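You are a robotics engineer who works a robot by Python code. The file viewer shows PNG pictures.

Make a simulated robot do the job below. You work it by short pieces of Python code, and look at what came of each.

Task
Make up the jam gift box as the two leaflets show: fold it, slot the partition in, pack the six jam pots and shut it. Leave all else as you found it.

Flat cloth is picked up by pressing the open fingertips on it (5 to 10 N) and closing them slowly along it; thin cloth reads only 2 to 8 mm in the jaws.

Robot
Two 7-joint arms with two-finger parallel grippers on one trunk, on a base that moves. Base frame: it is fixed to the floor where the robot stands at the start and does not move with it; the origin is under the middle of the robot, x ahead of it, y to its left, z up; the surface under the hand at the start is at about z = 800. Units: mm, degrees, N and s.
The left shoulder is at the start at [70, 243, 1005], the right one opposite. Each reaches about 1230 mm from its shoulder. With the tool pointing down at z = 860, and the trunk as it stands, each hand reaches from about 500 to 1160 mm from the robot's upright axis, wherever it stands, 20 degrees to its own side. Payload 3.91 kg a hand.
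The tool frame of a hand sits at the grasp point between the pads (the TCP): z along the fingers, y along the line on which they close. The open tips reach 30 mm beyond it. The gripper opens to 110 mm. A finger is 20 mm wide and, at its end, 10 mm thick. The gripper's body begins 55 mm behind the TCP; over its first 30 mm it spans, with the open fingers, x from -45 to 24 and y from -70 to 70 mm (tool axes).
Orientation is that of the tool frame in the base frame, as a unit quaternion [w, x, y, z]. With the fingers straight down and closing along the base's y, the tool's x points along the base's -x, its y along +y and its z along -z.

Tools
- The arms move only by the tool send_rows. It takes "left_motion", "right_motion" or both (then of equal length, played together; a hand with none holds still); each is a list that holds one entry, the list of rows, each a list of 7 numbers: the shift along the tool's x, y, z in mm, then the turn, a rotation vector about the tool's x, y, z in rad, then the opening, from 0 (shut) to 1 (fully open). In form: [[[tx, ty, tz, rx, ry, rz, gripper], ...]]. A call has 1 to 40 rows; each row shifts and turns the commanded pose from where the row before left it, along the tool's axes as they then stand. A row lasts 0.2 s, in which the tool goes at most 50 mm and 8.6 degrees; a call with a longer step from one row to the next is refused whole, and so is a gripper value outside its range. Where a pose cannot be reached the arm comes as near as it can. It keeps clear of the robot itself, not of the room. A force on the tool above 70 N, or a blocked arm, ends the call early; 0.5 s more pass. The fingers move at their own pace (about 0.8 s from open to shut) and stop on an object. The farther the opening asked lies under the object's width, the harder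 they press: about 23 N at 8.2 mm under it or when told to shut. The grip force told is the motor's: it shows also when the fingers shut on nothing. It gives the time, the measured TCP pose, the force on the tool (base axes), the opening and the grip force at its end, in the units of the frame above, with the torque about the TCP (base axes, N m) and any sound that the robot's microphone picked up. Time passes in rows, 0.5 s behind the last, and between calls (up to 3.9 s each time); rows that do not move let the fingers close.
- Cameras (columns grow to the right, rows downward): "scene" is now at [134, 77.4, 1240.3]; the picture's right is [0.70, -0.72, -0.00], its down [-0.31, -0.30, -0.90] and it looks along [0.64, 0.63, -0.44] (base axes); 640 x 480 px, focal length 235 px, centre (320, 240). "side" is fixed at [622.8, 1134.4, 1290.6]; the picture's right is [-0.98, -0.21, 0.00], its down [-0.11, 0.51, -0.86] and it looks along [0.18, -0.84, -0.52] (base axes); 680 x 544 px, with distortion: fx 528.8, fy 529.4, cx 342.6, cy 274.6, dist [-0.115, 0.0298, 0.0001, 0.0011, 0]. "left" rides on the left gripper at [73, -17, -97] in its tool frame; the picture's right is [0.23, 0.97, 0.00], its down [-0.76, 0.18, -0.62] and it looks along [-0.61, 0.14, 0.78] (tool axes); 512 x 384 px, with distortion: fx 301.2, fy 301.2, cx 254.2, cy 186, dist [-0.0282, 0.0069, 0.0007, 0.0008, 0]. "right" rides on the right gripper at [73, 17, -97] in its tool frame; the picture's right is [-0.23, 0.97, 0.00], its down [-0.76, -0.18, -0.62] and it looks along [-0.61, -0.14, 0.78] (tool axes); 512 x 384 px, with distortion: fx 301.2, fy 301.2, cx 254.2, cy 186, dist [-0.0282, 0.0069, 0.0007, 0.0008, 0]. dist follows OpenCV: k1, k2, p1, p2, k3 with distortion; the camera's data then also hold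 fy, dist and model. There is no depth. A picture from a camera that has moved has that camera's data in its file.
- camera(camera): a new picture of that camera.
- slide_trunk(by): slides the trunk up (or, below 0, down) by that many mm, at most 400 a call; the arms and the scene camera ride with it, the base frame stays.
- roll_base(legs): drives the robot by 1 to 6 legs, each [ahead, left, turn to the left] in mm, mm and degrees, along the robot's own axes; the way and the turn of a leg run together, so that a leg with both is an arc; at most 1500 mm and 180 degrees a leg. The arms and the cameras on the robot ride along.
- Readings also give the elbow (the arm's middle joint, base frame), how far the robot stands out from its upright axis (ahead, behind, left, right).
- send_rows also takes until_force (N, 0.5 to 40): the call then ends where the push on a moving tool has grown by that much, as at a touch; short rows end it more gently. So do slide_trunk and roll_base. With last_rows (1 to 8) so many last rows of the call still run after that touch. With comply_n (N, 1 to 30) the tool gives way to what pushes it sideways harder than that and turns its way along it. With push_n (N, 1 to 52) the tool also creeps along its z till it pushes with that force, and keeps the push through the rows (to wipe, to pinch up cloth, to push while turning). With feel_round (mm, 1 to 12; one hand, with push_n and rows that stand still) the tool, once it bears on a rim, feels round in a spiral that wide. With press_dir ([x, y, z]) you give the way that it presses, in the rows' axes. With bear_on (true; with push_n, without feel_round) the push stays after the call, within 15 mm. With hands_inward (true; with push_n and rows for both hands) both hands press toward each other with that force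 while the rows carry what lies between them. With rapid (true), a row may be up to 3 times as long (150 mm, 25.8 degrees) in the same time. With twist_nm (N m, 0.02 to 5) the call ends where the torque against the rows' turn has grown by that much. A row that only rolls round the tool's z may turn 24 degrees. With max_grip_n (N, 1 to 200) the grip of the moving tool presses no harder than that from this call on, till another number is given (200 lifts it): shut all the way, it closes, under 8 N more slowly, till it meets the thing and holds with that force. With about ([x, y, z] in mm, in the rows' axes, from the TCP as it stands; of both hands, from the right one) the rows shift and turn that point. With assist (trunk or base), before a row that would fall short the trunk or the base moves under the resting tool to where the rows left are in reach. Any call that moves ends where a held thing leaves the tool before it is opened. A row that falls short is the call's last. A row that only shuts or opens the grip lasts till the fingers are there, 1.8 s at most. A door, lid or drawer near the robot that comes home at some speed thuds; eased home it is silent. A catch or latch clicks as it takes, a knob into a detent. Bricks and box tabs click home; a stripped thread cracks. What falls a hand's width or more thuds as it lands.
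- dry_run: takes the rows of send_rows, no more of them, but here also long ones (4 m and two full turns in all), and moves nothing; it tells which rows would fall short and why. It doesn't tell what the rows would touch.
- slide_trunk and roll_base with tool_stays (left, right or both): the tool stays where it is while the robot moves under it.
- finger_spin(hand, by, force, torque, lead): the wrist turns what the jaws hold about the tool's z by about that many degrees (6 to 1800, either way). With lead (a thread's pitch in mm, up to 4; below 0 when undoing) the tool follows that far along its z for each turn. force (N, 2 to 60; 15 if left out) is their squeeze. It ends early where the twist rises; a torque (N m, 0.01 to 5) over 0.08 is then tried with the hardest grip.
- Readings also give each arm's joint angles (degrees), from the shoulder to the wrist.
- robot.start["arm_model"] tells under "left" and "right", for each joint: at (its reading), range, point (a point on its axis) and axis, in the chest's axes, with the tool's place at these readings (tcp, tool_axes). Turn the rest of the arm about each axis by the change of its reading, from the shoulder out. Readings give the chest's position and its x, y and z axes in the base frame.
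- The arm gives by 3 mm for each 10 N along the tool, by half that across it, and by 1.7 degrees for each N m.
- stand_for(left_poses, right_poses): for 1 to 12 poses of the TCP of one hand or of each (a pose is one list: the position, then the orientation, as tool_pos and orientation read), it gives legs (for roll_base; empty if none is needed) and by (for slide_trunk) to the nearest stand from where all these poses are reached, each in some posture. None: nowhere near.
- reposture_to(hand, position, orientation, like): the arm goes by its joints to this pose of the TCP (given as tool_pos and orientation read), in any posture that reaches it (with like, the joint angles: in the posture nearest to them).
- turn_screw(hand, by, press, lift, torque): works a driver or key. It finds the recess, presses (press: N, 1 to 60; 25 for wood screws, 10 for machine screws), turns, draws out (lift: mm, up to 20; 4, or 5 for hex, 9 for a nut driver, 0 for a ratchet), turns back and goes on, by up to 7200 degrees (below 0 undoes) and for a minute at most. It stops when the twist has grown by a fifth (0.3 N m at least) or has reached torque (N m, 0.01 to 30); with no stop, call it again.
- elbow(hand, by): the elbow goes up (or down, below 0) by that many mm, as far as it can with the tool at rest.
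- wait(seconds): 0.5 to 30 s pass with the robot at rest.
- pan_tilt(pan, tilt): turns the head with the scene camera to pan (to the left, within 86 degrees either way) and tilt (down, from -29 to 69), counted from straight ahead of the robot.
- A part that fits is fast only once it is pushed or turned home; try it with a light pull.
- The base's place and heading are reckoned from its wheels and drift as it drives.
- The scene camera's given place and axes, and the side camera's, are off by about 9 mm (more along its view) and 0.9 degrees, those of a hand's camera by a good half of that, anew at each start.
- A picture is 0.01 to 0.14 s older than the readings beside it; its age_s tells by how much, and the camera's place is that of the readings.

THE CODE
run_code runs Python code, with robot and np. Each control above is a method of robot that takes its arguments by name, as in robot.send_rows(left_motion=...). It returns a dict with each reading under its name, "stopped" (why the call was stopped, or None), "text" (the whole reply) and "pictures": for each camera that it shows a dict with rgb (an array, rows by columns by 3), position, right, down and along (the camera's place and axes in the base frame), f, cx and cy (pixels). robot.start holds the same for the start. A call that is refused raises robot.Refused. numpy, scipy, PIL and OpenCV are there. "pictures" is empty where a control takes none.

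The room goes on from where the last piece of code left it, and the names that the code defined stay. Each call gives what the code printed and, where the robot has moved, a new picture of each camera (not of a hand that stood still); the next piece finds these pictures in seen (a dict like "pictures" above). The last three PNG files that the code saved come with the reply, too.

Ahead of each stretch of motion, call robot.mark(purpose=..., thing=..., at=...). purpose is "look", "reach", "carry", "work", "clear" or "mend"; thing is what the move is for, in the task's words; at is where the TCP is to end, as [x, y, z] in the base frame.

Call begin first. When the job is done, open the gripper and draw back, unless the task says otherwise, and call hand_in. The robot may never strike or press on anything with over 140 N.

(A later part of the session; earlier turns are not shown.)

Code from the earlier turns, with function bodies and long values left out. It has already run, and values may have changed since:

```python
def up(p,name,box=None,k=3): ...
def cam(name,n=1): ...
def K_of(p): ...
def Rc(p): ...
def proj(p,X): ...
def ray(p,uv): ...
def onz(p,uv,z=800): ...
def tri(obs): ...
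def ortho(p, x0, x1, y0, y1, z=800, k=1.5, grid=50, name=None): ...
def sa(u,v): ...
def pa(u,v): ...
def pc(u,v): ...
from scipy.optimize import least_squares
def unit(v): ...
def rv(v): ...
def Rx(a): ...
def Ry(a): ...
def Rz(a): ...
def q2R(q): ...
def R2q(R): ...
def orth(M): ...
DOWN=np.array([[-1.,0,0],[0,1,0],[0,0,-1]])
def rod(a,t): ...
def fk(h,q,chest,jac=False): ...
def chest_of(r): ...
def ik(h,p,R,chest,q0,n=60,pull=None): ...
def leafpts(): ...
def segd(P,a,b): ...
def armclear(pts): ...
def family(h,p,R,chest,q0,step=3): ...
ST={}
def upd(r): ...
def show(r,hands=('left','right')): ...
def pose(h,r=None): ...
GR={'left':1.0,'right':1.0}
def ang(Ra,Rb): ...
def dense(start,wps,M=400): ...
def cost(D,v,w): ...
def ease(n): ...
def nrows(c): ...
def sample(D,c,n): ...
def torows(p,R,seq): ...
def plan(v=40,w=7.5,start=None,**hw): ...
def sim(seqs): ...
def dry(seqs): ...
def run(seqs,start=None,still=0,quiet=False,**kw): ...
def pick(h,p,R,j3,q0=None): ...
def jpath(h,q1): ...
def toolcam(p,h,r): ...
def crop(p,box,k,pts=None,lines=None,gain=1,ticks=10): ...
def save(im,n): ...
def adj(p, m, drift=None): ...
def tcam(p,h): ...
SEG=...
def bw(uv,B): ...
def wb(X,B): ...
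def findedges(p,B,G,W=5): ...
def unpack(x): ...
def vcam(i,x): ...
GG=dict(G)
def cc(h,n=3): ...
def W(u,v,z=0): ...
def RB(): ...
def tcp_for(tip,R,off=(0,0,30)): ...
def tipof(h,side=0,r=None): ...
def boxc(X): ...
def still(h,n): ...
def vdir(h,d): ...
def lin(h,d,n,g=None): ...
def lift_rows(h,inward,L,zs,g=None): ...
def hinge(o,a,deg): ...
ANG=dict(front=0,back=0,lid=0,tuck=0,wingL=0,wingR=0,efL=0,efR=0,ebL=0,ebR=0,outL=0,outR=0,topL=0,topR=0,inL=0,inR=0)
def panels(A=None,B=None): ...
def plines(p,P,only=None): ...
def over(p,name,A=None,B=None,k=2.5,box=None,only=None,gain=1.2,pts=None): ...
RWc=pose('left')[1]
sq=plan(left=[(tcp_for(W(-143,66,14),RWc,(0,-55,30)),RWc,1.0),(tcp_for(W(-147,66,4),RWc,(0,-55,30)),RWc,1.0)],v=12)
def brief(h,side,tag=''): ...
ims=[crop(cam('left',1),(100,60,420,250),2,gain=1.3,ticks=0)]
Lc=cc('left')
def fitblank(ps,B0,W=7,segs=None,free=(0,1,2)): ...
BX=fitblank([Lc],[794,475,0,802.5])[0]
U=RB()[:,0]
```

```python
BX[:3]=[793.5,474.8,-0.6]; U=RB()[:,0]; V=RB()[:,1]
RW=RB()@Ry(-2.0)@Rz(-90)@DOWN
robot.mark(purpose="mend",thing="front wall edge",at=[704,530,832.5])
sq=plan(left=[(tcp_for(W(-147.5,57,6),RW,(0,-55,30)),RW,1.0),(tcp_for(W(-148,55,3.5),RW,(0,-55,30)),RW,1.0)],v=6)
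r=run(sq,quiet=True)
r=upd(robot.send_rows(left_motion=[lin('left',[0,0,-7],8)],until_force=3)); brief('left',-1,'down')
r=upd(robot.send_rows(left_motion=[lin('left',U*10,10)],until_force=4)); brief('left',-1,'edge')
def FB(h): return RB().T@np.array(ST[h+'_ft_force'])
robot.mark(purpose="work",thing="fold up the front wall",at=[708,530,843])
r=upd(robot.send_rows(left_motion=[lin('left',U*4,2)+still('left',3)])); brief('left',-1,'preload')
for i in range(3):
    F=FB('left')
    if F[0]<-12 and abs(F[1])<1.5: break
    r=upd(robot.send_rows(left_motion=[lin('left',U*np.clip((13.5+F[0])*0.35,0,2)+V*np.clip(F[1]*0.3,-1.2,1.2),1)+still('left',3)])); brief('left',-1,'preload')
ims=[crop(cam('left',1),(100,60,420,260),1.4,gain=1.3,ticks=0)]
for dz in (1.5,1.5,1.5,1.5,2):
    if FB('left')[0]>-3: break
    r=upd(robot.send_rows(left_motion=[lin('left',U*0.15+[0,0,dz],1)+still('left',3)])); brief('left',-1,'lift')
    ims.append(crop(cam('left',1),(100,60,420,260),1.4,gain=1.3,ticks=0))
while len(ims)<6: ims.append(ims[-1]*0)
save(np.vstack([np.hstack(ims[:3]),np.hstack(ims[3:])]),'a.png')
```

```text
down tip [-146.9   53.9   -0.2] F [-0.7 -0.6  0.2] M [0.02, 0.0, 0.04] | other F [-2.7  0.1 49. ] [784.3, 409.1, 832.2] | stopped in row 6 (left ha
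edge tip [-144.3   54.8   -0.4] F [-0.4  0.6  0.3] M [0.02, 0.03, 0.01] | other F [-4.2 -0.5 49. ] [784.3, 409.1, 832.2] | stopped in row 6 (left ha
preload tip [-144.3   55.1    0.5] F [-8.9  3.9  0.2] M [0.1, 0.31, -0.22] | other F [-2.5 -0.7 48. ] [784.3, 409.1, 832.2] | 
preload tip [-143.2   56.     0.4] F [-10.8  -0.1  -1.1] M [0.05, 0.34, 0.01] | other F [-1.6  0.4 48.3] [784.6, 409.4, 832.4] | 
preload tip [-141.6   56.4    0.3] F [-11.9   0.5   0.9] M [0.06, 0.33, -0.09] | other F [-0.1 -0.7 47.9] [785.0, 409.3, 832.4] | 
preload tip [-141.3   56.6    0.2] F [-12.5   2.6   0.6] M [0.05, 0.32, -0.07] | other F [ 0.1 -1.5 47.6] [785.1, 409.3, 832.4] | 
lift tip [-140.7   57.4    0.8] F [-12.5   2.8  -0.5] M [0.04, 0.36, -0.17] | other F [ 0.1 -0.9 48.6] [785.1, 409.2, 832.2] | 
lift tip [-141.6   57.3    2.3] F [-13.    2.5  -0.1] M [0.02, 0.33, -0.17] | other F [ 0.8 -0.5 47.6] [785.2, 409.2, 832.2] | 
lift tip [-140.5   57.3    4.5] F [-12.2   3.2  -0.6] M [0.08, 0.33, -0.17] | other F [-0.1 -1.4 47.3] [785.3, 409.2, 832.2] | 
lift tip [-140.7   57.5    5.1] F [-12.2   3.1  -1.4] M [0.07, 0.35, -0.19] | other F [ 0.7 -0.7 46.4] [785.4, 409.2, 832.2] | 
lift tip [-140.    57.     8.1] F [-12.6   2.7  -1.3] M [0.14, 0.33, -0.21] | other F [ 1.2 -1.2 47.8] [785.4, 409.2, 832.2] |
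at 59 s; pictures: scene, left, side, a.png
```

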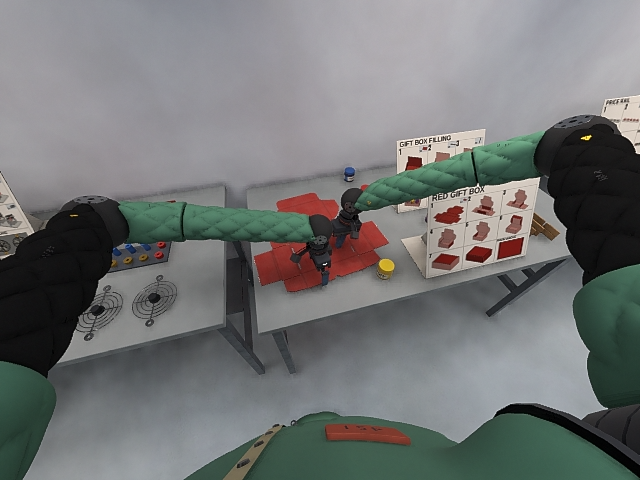

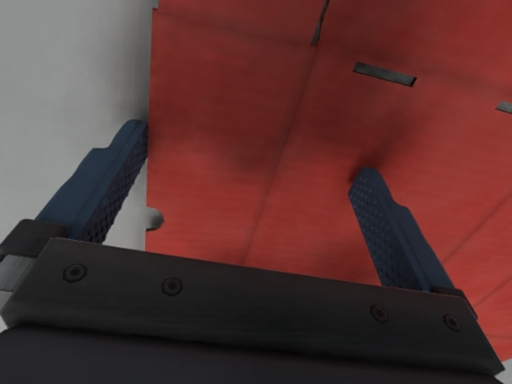

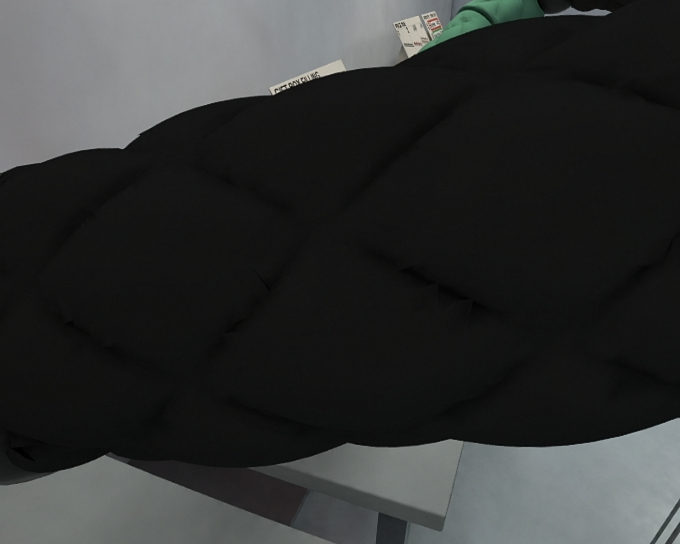

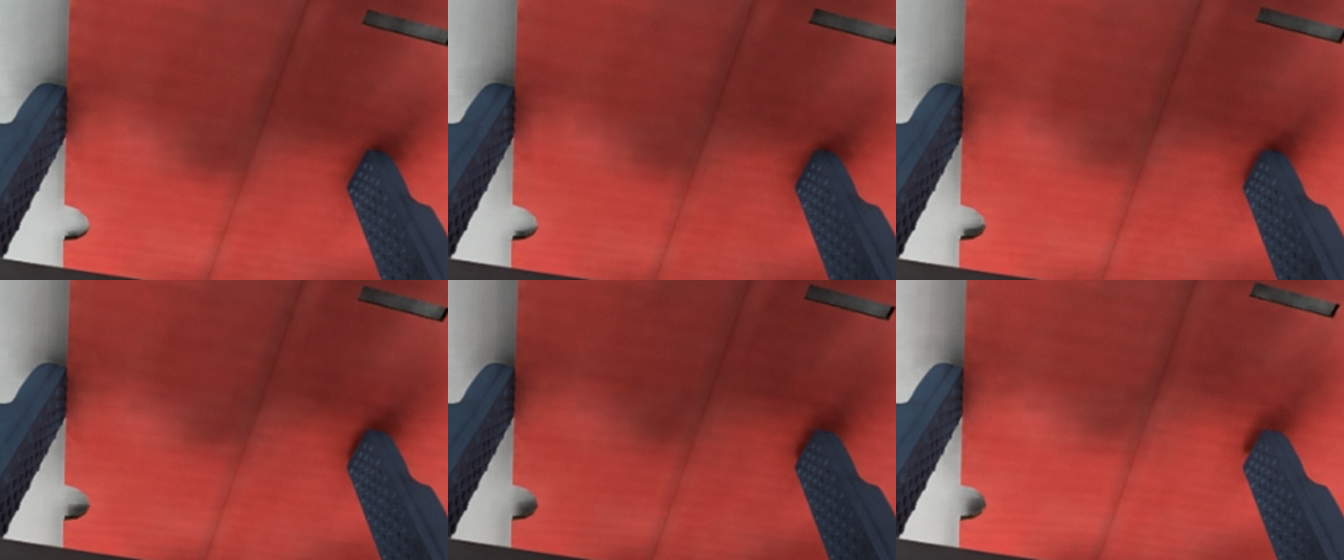

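```python
def arc_rows(h,inward,L,z0,zs,extra=0):
    R=pose(h)[1]; rows=[]; pu=L-np.sqrt(L*L-z0*z0); pz=z0
    for z in zs:
        u=L-np.sqrt(L*L-z*z); d=np.array(inward)*(u-pu+extra/len(zs))+np.array([0,0,z-pz]); pu,pz=u,z
        rows.append([*map(float,R.T@d),0,0,0,GR[h]])
    return rows
robot.mark(purpose="work",thing="fold up the front wall",at=[715,532,868])
z0=8
for zs in ([10,13,16],[19,22,25],[28,31,34]):
    r=upd(robot.send_rows(left_motion=[arc_rows('left',U,68,z0,zs)+still('left',3)])); z0=zs[-1]; brief('left',-1,'arc')
    F=FB('left'); t=boxc(tipof('left',-1)); print('   crease moment',-F[2]*(-73-t[0])-F[0]*t[2])
    if np.linalg.norm(F)<1.5: break
```

```text
arc tip [-140.    57.7   16.9] F [-10.    4.5  -1. ] M [0.09, 0.29, -0.26] | other F [ 2.9 -1.9 46.5] [785.5, 409.2, 832.3] | 
   crease moment 236.4212806668927
arc tip [-135.8   56.9   25.4] F [-9.6  5.7 -1.2] M [0.15, 0.22, -0.24] | other F [ 3.2 -2.3 47.4] [785.5, 409.2, 832.3] | 
   crease moment 317.94125540398403
arc tip [-131.3   57.8   33.1] F [-9.7  1.8  0.8] M [0.12, 0.3, -0.15] | other F [ 2.4 -2.1 47.5] [785.5, 409.2, 832.3] | 
   crease moment 275.49436487352835
at 63 s; pictures: scene, left, side
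```

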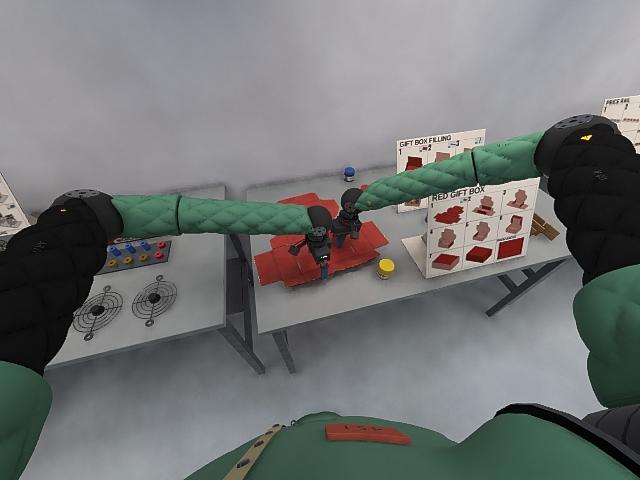

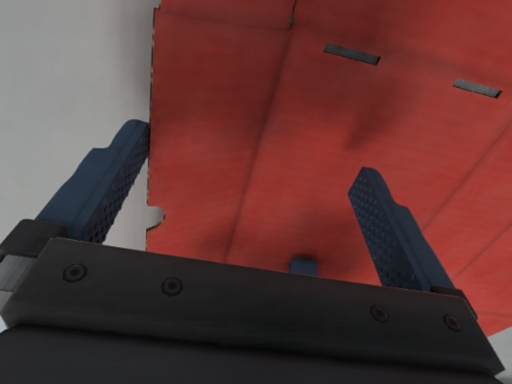

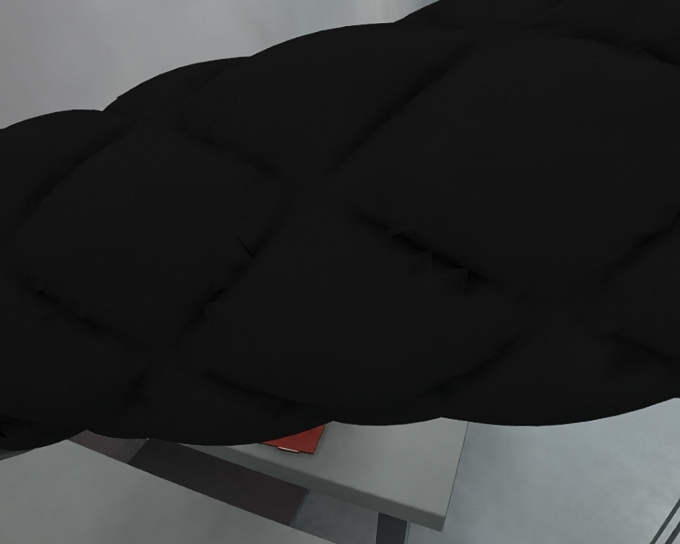

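```python
def wallpath(hu,inward,along,cen,Rbase,axis,ths,ss,als,L=69,to=2.0,side=-1,g=1.0,hz=1.8):
    # hu: world point on the hinge; the pad lies on the wall's top edge (tip ss below it) or its tip edge on the wall's face
    out=[]; Z=np.array([0,0,1.])
    for th,s_,al in zip(ths,ss,als):
        t,a=np.radians(th),np.radians(al); e=-inward*np.cos(t)+Z*np.sin(t); n=-inward*np.sin(t)-Z*np.cos(t)
        E=hu+Z*hz+L*e+to*n; upv=-inward*np.sin(a)+Z*np.cos(a)
        tip=E-s_*(upv if th<90-al else e)
        R=rv(np.cross(inward,Z)*a)@Rbase
        out.append((tcp_for(tip,R,(0,side*55*g,30)),R,g))
    return out
Rb=RB()@Rz(-90)@DOWN
ths=[34,40,47,55,63,71,79,87,94,100,104,106]
seq=wallpath(W(-73,57.5),U,V,None,Rb,None,ths,[2.5,4,6,8,10,12,13,13,13,13,13,13],[5,9,13,17,20,20,20,20,20,20,20,20])
print([boxc(p+R@[0,-55,30]) for p,R,g in seq][:4], seq[-1][1][:,2])
p0,R0_=pose('left')
robot.mark(purpose="work",thing="fold up the front wall",at=[float(a) for a in seq[-1][0]])
r=run({'left':seq},start={'left':(p0+U*1.5,R0_)},still=3,quiet=True); brief('left',-1,'folded'); La=cc('left')
seq2=wallpath(W(-73,57.5),U,V,None,Rb,None,[100,92,84,76,70],[13]*5,[20]*5)
robot.mark(purpose="clear",thing="front wall",at=[float(a) for a in seq2[-1][0]])
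r=run({'left':seq2},start={'left':seq[-1][:2]},still=2,quiet=True); brief('left',-1,'eased'); Lb=cc('left')
BX2=BX.copy(); BX2[0]+=1.5
save(np.vstack([over(La,None,dict(front=106),BX2,k=2,only=['front','base','efL']),over(Lb,None,dict(front=90),BX2,k=2,only=['front','base','efL'])]),'a.png')
```

```text
[array([-131.1,   57.5,   36.2]), array([-126.5,   57.5,   40.7]), array([-120.2,   57.5,   45.1]), array([-111.9,   57.5,   49.5])] [ 0.3 -0.  -0.9]
folded tip [-57.   57.2  57.9] F [-0.6 -0.2 -0.2] M [-0.01, 0.0, -0.01] | other F [ 2.7 -1.9 47.6] [785.5, 409.2, 832.2] | 
eased tip [-91.9  55.   55.6] F [ 0.5 -0.3 -0.7] M [-0.01, -0.03, 0.03] | other F [ 1.9 -2.1 47.8] [785.5, 409.2, 832.3] |
at 68 s; pictures: scene, left, side, a.png
```

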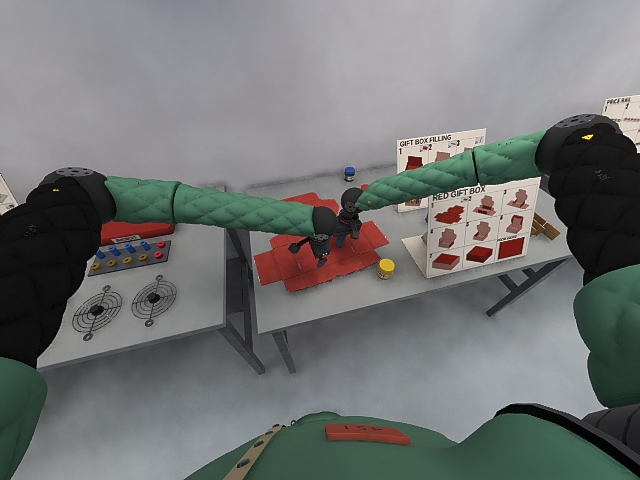

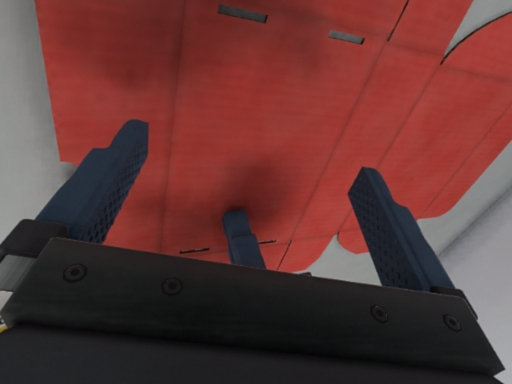

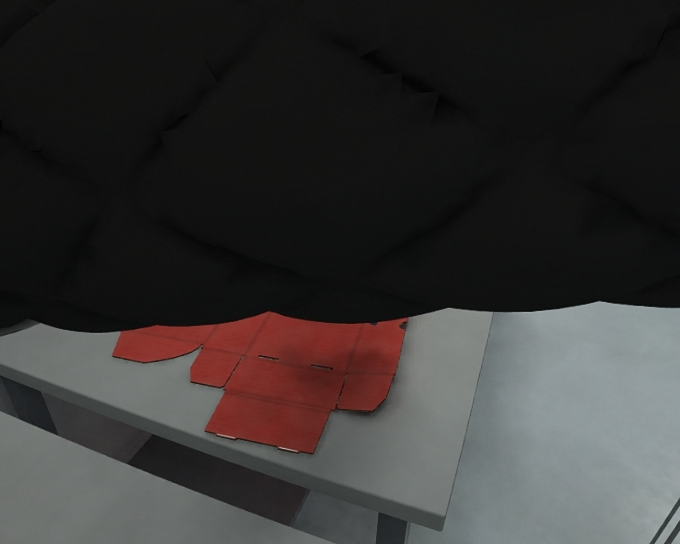

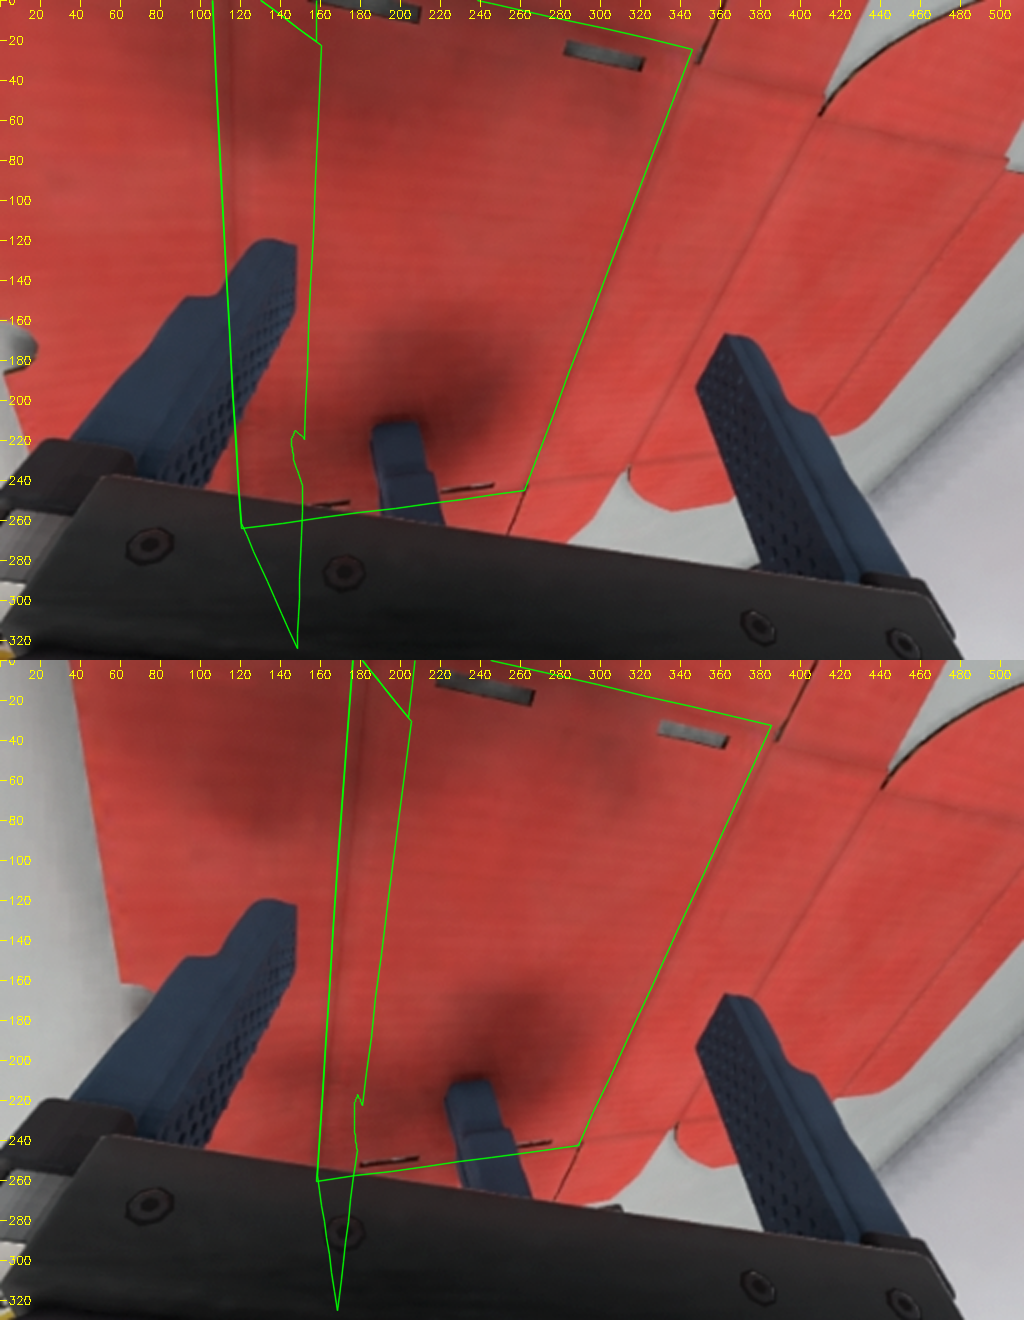

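```python
Sb=cc('side'); Rb_=cc('right')
segs=('a','b','ul','uk','vl','ve','vw','ut','vt','vi','ui')
print(fitblank([Lb],[795,474,-2,802],segs=('a','b','ul','vl'))); print(fitblank([La],[795,474,-2,802],segs=('a','b','ul','vl'))); print(fitblank([Rb_],[795,474,-2,801]))
B2=fitblank([Lb,La],[795,474,-2,802],segs=('a','b','ul','vl'))[0]
BX[:3]=B2[:3]; U=RB()[:,0]; V=RB()[:,1]
save(np.vstack([over(Lb,None,dict(front=14),k=2),over(Sb,None,dict(front=14),k=2.56,box=(80,290,480,480))]),'a.png')
```

```text
(array([796.8, 474.7,  -1.6, 802. ]), 72, np.float64(0.5247431431555425))
(array([795.6, 476.4,  -1.8, 802. ]), 72, np.float64(0.7810183055544861))
(array([795.4, 475.7,  -1.5, 801. ]), 18, np.float64(0.09088365619368806))
at 68 s; pictures: a.png
```

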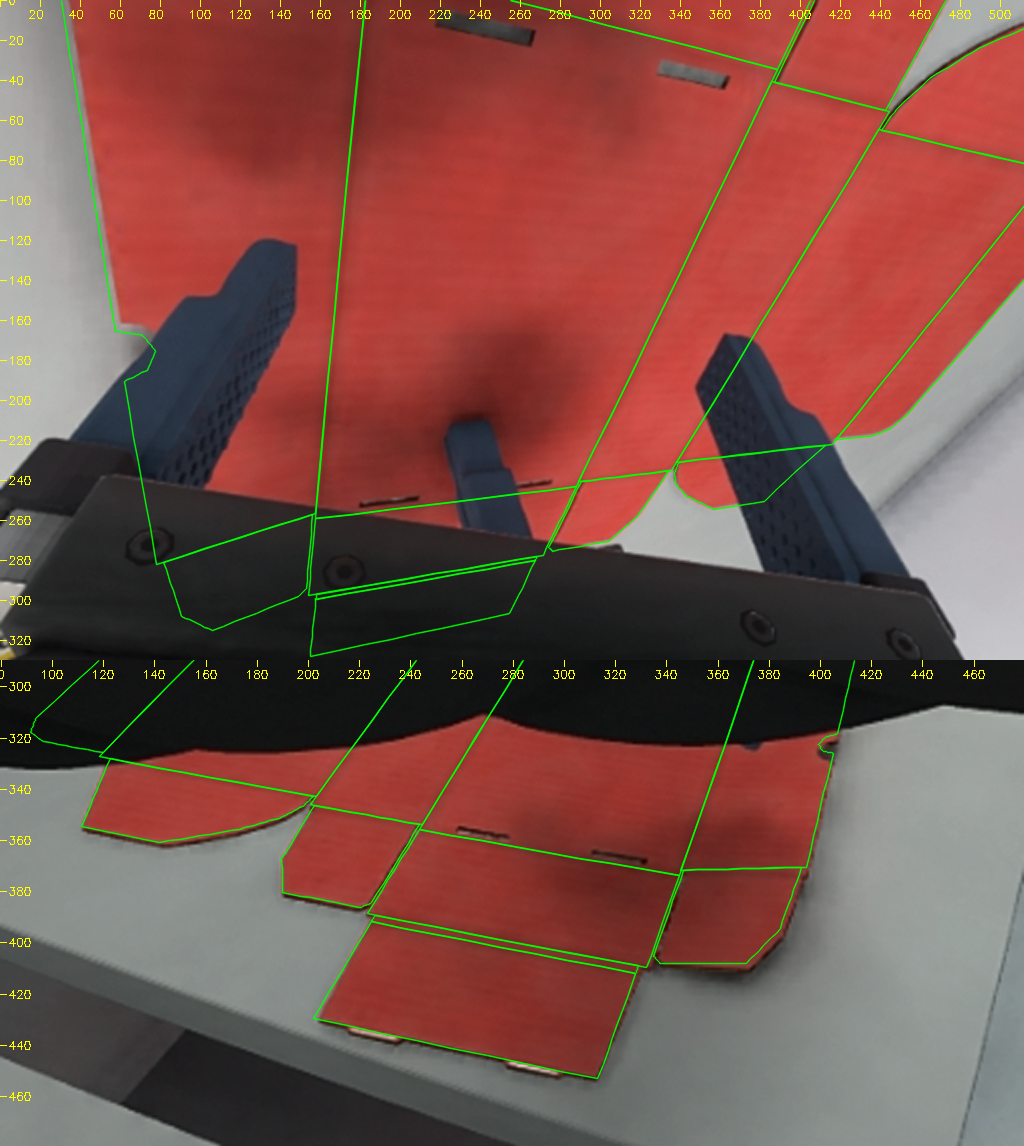

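```python
Rb=RB()@Rz(-90)@DOWN
def leanR(inward,Rbase,al): return rv(np.cross(inward,[0,0,1.])*np.radians(al))@Rbase
R40=leanR(U,Rb,40); R33=leanR(U,Rb,33)
o=(0,-55,30)
ths=[12,15,20,26,33,41,49,57,65,73,81,89,96,102,106,108]
ss= [6, 7, 8, 9, 10,11,12,13,13,13,13,13,13,13,13,13]
als=[40,40,40,40,40,38,36,34,32,30,28,26,24,22,20,20]
arc=wallpath(W(-74.5,55),U,V,None,Rb,None,ths,ss,als)
app=plan(left=[(tcp_for(W(-150,55,38),R33,o),R33,1.0),(tcp_for(W(-156,55,18),R40,o),R40,1.0),(tcp_for(W(-147,55,10.5),R40,o),R40,1.0),arc[0]],v=16)['left']
print([boxc(p+R@o) for p,R,g in app+arc[:3]])
sim({'left':app+arc}); dry({'left':app+arc})
```

```text
[array([-99.2,  52.8,  55.2]), array([-106.1,   53.1,   54.2]), array([-116.3,   53.5,   52.3]), array([-129.5,   54. ,   48.8]), array([-141.9,   54.6,   43.7]), array([-152. ,   55. ,   35.5]), array([-156.6,   55. ,   21.2]), array([-150. ,   55. ,   11.7]), array([-142.5,   55. ,    9.8]), array([-138.6,   55. ,    9.6]), array([-138.6,   55. ,    9.6]), array([-137.2,   55. ,   12.4]), array([-134.9,   55. ,   17.4])]
 sim left 26 rows q [  81.6   22.1 -107.9  106.8   55.8  -77.1   16.9] elb [ 788.1 1000.9 1243.2] minclear 302 err 0.0
every row is in reach
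at 68 s; pictures: scene, side
```

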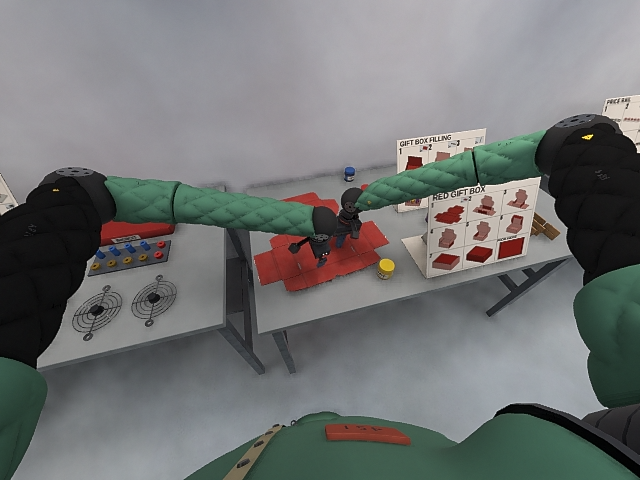

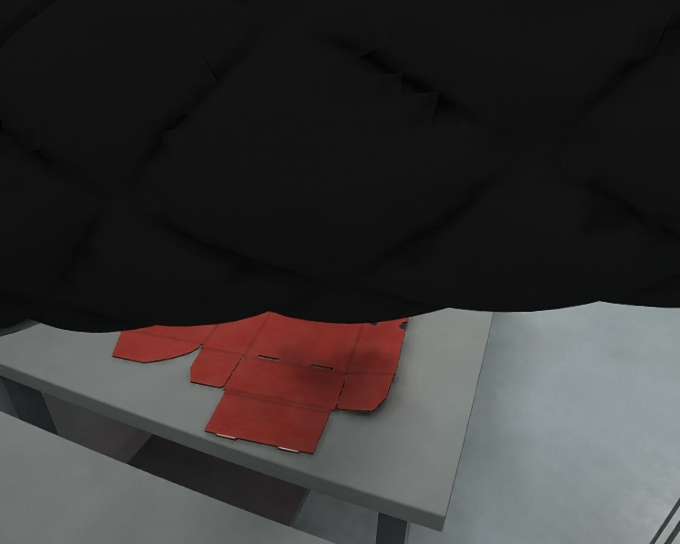

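```python
a0=(tcp_for(W(-135.5,55,8.6),R40,o),R40,1.0)
app=plan(left=[(tcp_for(W(-150,55,38),R33,o),R33,1.0),(tcp_for(W(-156,55,18),R40,o),R40,1.0),(tcp_for(W(-148,55,9.3),R40,o),R40,1.0),a0],v=14)
robot.mark(purpose="mend",thing="get under the front wall",at=[float(a) for a in a0[0]])
r=run(app,still=3,quiet=True); brief('left',-1,'under')
over(cc('left'),'a.png',dict(front=13),only=['front','base']);
```

```text
under tip [-136.    55.9    6.8] F [-1.4 -0.4 -0.3] M [0.01, 0.06, 0.02] | other F [ 1.4 -1.4 47.8] [785.5, 409.2, 832.2] |
at 72 s; pictures: scene, left, side, a.png
```

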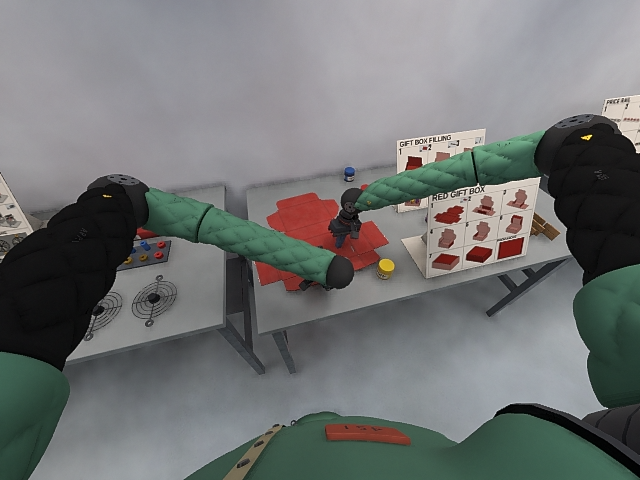

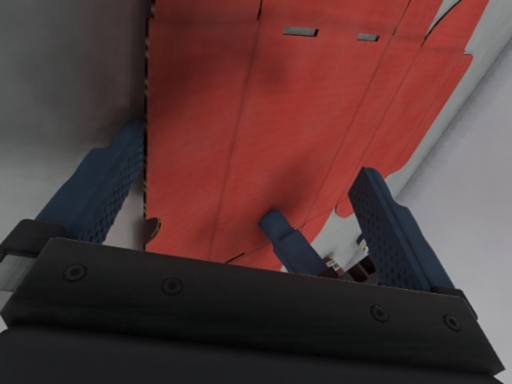

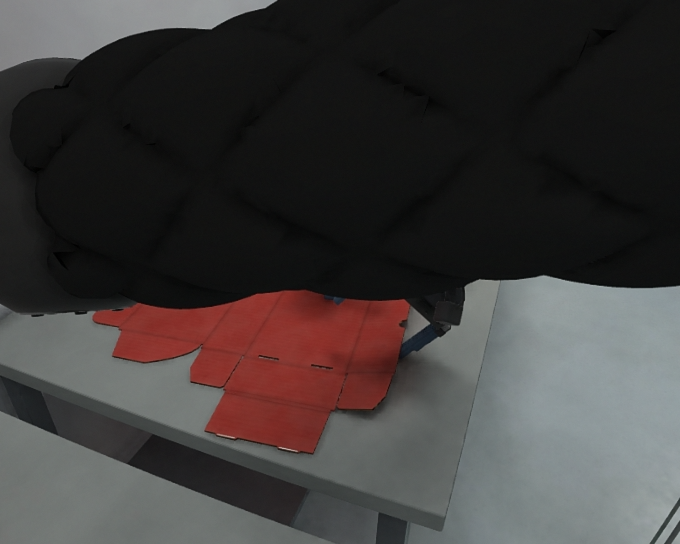

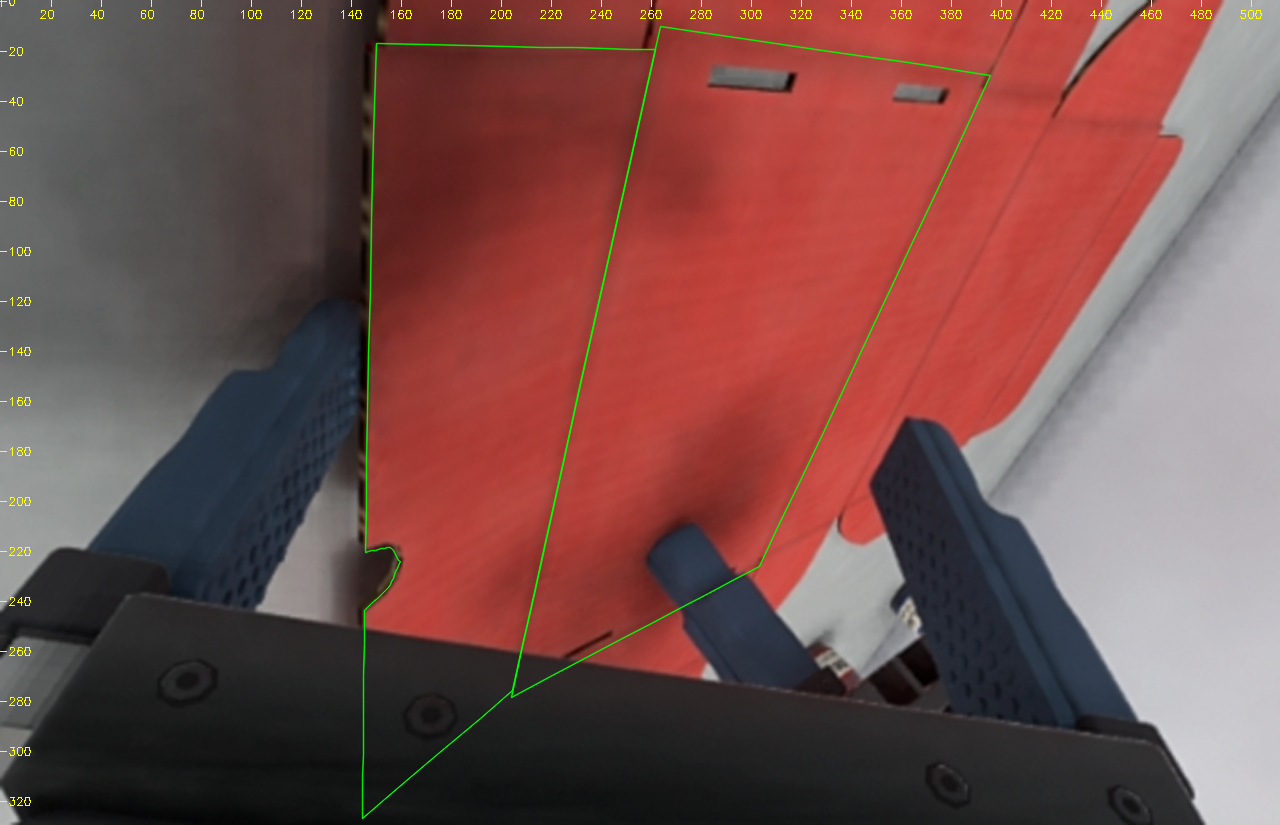

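```python
ths=[16,20,26,33,41,49,57,65,73,81,89,96,102,106,108]
ss= [9, 9.5,10,11,12,13,14,14,14,14,14,14,14,14,14]
als=[40,40,40,40,38,36,34,32,30,28,26,24,22,20,20]
arc=wallpath(W(-73.5,55),U,V,None,Rb,None,ths,ss,als)
robot.mark(purpose="work",thing="fold up the front wall",at=[float(a) for a in arc[-1][0]])
r=run({'left':arc},start={'left':a0[:2]},still=3,quiet=True); brief('left',-1,'folded'); La=cc('left')
seq2=wallpath(W(-73.5,55),U,V,None,Rb,None,[102,94,86,78,74],[14]*5,[20]*5)
robot.mark(purpose="clear",thing="front wall",at=[float(a) for a in seq2[-1][0]])
r=run({'left':seq2},start={'left':arc[-1][:2]},still=1,quiet=True); brief('left',-1,'eased'); Lb=cc('left')
save(np.vstack([over(La,None,dict(front=108),k=2,only=['front','base','efL']),over(Lb,None,dict(front=90),k=2,only=['front','base','efL'])]),'a.png')
```

```text
folded tip [-57.7  54.9  55.1] F [-3.4  0.4  1.3] M [0.05, 0.22, 0.0] | other F [ 1.3 -1.5 48.1] [785.5, 409.2, 832.3] | 
eased tip [-90.5  55.2  52.2] F [-1.4 -0.4 -1.4] M [0.02, 0.02, 0.03] | other F [ 1.8 -2.7 47.1] [785.5, 409.2, 832.2] |
at 77 s; pictures: scene, left, side, a.png
```

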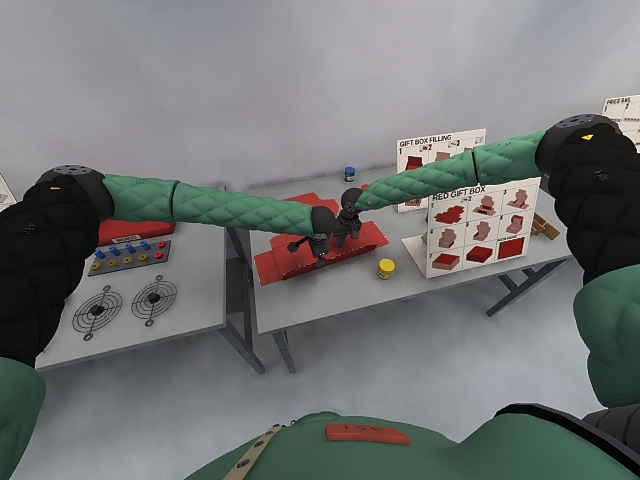

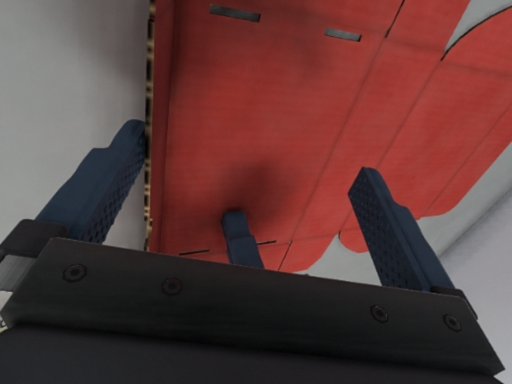

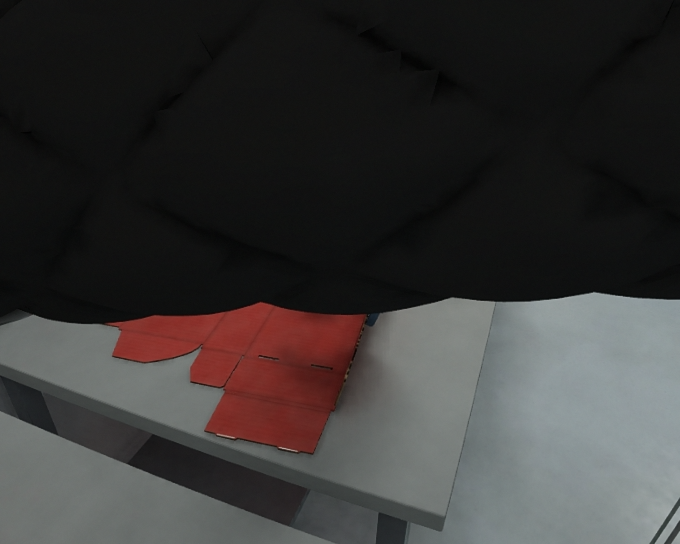

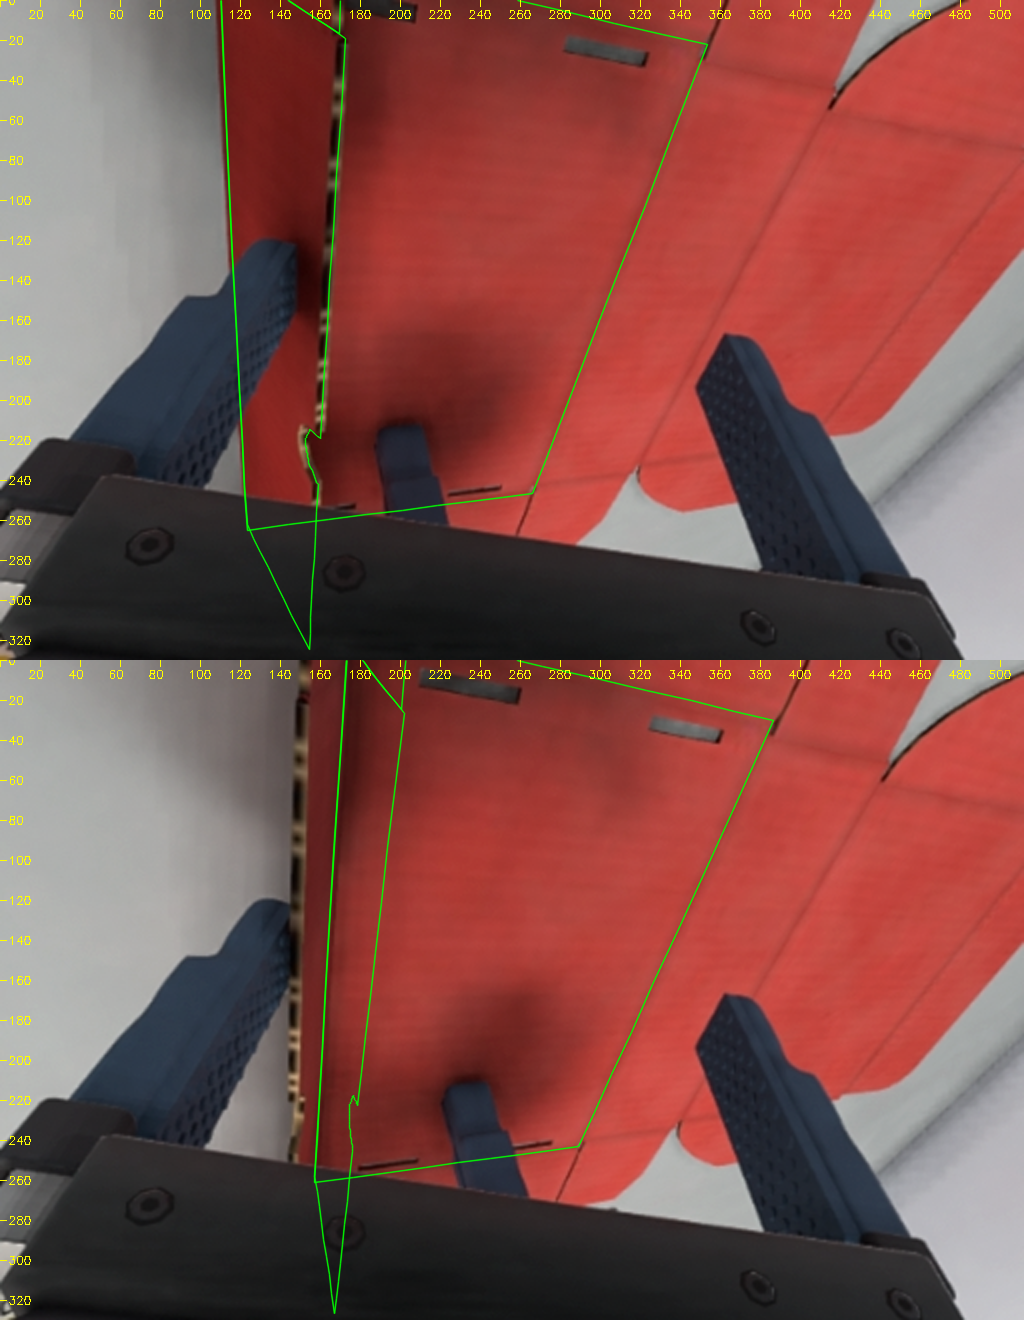

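```python
arc=wallpath(W(-73.5,55),U,V,None,Rb,None,[79,87,96,105,114,122,128,131],[14]*8,[20]*8)
robot.mark(purpose="work",thing="overfold the front wall",at=[float(a) for a in arc[-1][0]])
r=run({'left':arc},start={'left':seq2[-1][:2]},still=3,quiet=True); brief('left',-1,'folded'); La=cc('left')
seq3=wallpath(W(-73.5,55),U,V,None,Rb,None,[125,115,104,93,83,76,72],[14,14,14,14,12,8,4],[20]*7)
robot.mark(purpose="clear",thing="front wall",at=[float(a) for a in seq3[-1][0]])
r=run({'left':seq3},start={'left':arc[-1][:2]},still=1,quiet=True); brief('left',-1,'eased'); Lb=cc('left')
save(np.vstack([over(La,None,dict(front=131),k=2,only=['front','base','efL']),over(Lb,None,dict(front=90),k=2,only=['front','base','efL'])]),'a.png')
```

```text
folded tip [-40.9  54.5  44.4] F [-4.7 -1.6  1.6] M [-0.01, 0.29, 0.05] | other F [ 1.6 -2.  47. ] [785.5, 409.3, 832.3] | 
eased tip [-94.2  56.3  61.4] F [-0.3  0.4 -0.9] M [-0.03, 0.02, -0.03] | other F [ 2.5 -1.8 48.2] [785.5, 409.3, 832.2] |
at 81 s; pictures: scene, left, side, a.png
```

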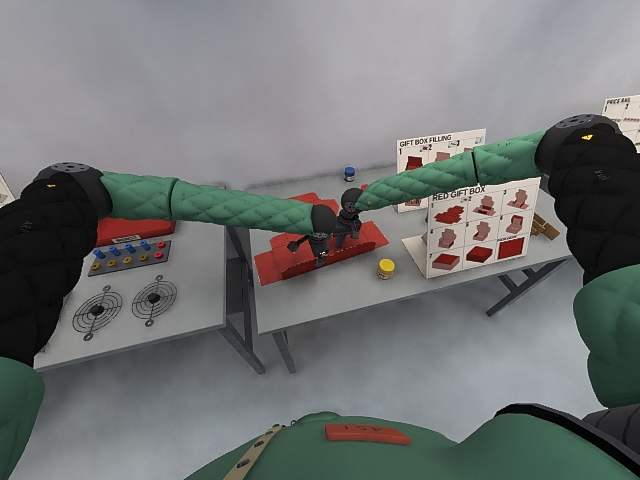

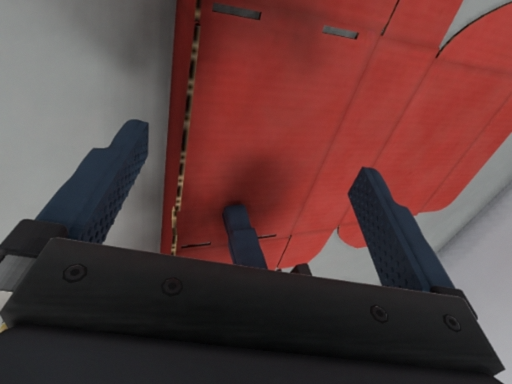

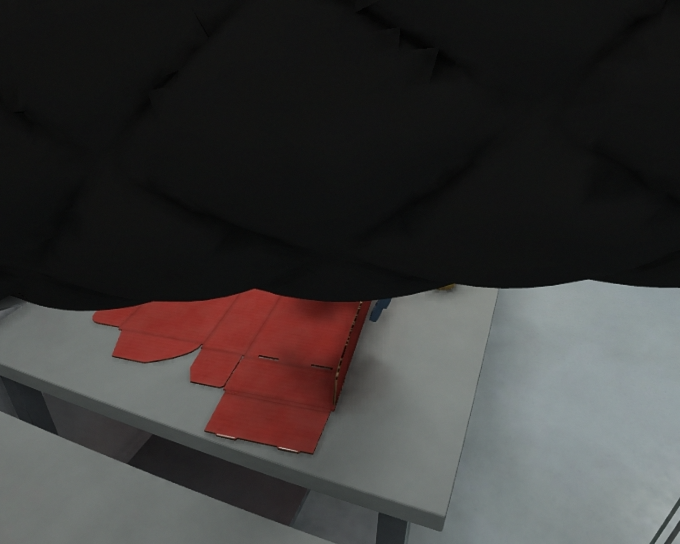

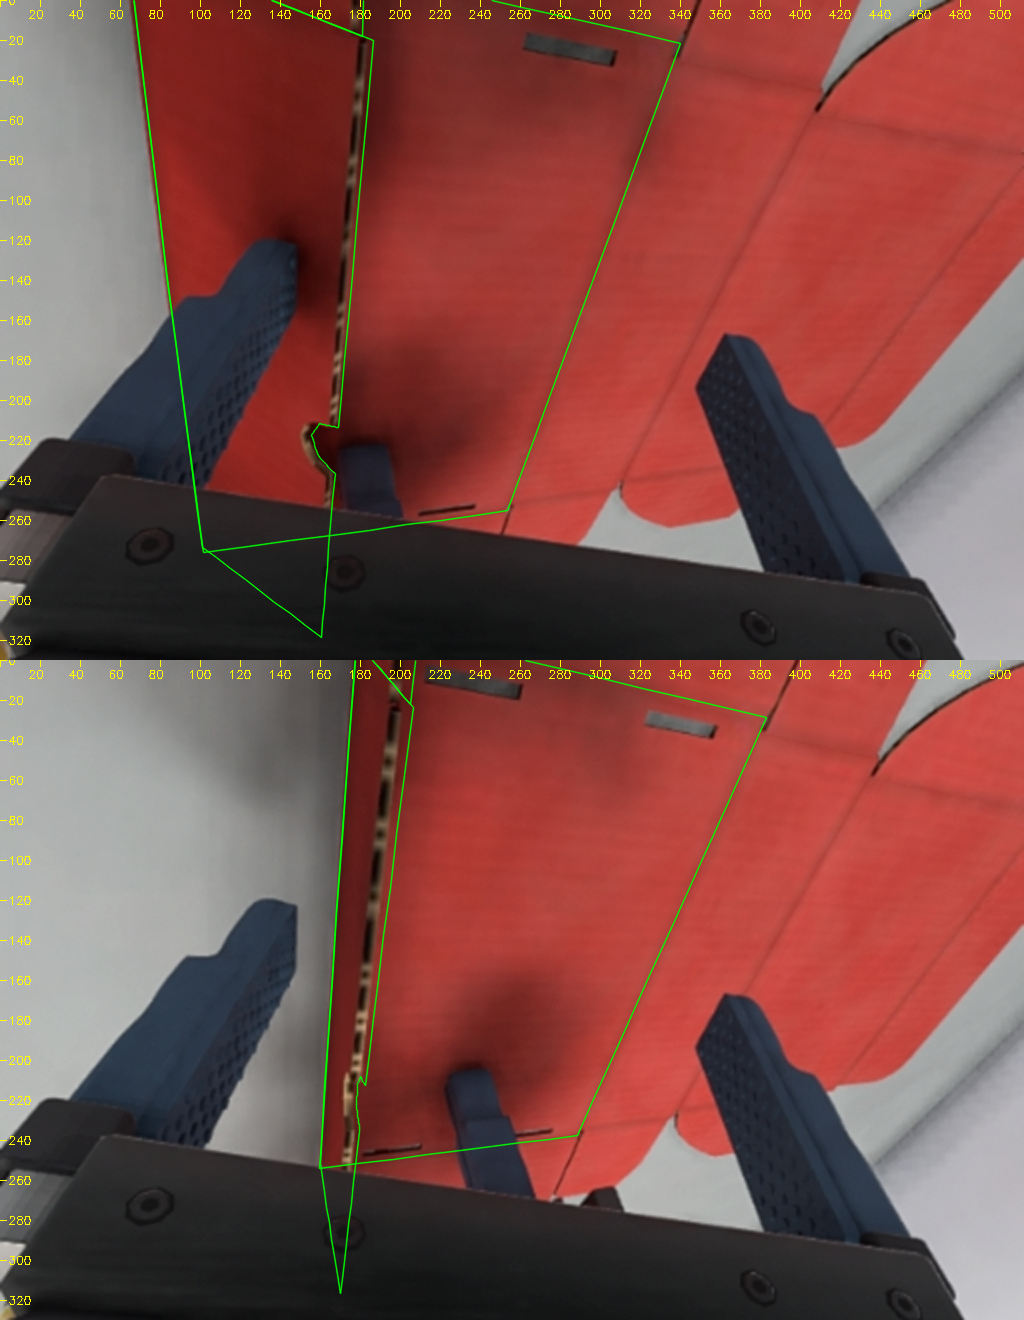

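```python
ANG['front']=87
Z=np.array([0,0,1.])
RH=RB()@Rx(8)@Ry(-6)@DOWN
pr=tcp_for(W(-38,-55,7),RH); pr0,Rr0=pose('right')
nh=np.cos(np.radians(46))*U+np.sin(np.radians(46))*V
Rb=RB()@Rz(-44)@DOWN; print(Rb[:,1],nh)
RW=leanR(-nh,Rb,2.0); o=(0,55,30)
C0=W(261,165)
pl=tcp_for(C0+nh*8+Z*12,RW,o); pl0,Rl0=pose('left')
Rm=RB()@Rz(-75)@DOWN
sq=plan(left=[(pl0+[0,5,35],Rl0,1.0),(pl0+[110,25,55],Rm,1.0),(pl+[-20,0,45],RW,1.0),(pl,RW,1.0)],right=[(pr0+[-4,0,12],Rr0,0.0),(pr+[0,0,8],RH,0.0),(pr,RH,0.0)],v=35)
sim(sq)
robot.mark(purpose="reach",thing="lid wing corner, to raise the back wall",at=[float(a) for a in pl])
r=run(sq,still=1)
robot.mark(purpose="work",thing="hold the gift box floor down",at=[float(a) for a in pr-[0,0,4]])
r=upd(robot.send_rows(right_motion=[still('right',6)],push_n=45,press_dir=vdir('right',[0,0,-1]),bear_on=True)); show(r,['right'])
Lb=cc('left'); Sb=cc('side')
print(boxc(tipof('right')),boxc(tipof('left',1)))
over(Lb,'a.png');
```

```text
[0.7 0.7 0. ] [0.7 0.7 0. ]
 sim left 15 rows q [ 74.4  22.6 -96.7  67.1  83.5 -72.2  15.4] elb [ 776.1 1006.1 1187.8] minclear 308 err 0.0
 sim right 15 rows q [  90.    39.6 -125.1  106.2 -102.    46.8 -122.5] elb [ 465.4   74.  1303.8] minclear 49 err 0.0
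t 84.6 stopped: None
  left p [1028.4, 598.8, 844.0] z [-0.03, -0.024, -0.999] y [0.716, 0.697, -0.038] F [0.9, 0.6, 0.2] M [0.04, 0.02, 0.0] open 109.9 g 0.1
     q [74.5, 23.0, -96.1, 68.8, 82.5, -72.8, 16.7] elb [777.3, 1013.5, 1184.5] leafclear 484
  right p [751.0, 417.5, 832.7] z [0.102, 0.132, -0.986] y [0.029, 0.99, 0.135] F [4.1, -4.3, 38.1] M [-0.08, 0.1, 0.0] open 0.0 g 18.1
     q [90.0, 40.4, -125.2, 107.3, -103.3, 46.8, -121.7] elb [458.0, 74.8, 1309.8] leafclear 74
  >> left joints allow a turn about the tool's z of: [180.0, -160.0]
  >> right joints allow a turn about the tool's z of: [300.0, -50.0]
   miss left [-0.7 -1.9 -0.4] 0.31
   miss right [-2.5  0.1 -4.3] 0.43
t 86.0 stopped: None
  right p [751.1, 417.5, 832.7] z [0.102, 0.134, -0.986] y [0.029, 0.99, 0.137] F [2.9, -4.0, 47.3] M [-0.1, 0.22, 0.01] open 0.0 g 18.0
     q [89.9, 40.4, -125.1, 107.2, -103.0, 46.9, -122.0] elb [458.4, 77.2, 1308.1] leafclear 76
  >> right joints allow a turn about the tool's z of: [300.0, -50.0]
[-40.6 -55.    2.6] [265.7 168.7  11.6]
at 86 s; pictures: scene, right, left, side, a.png
```

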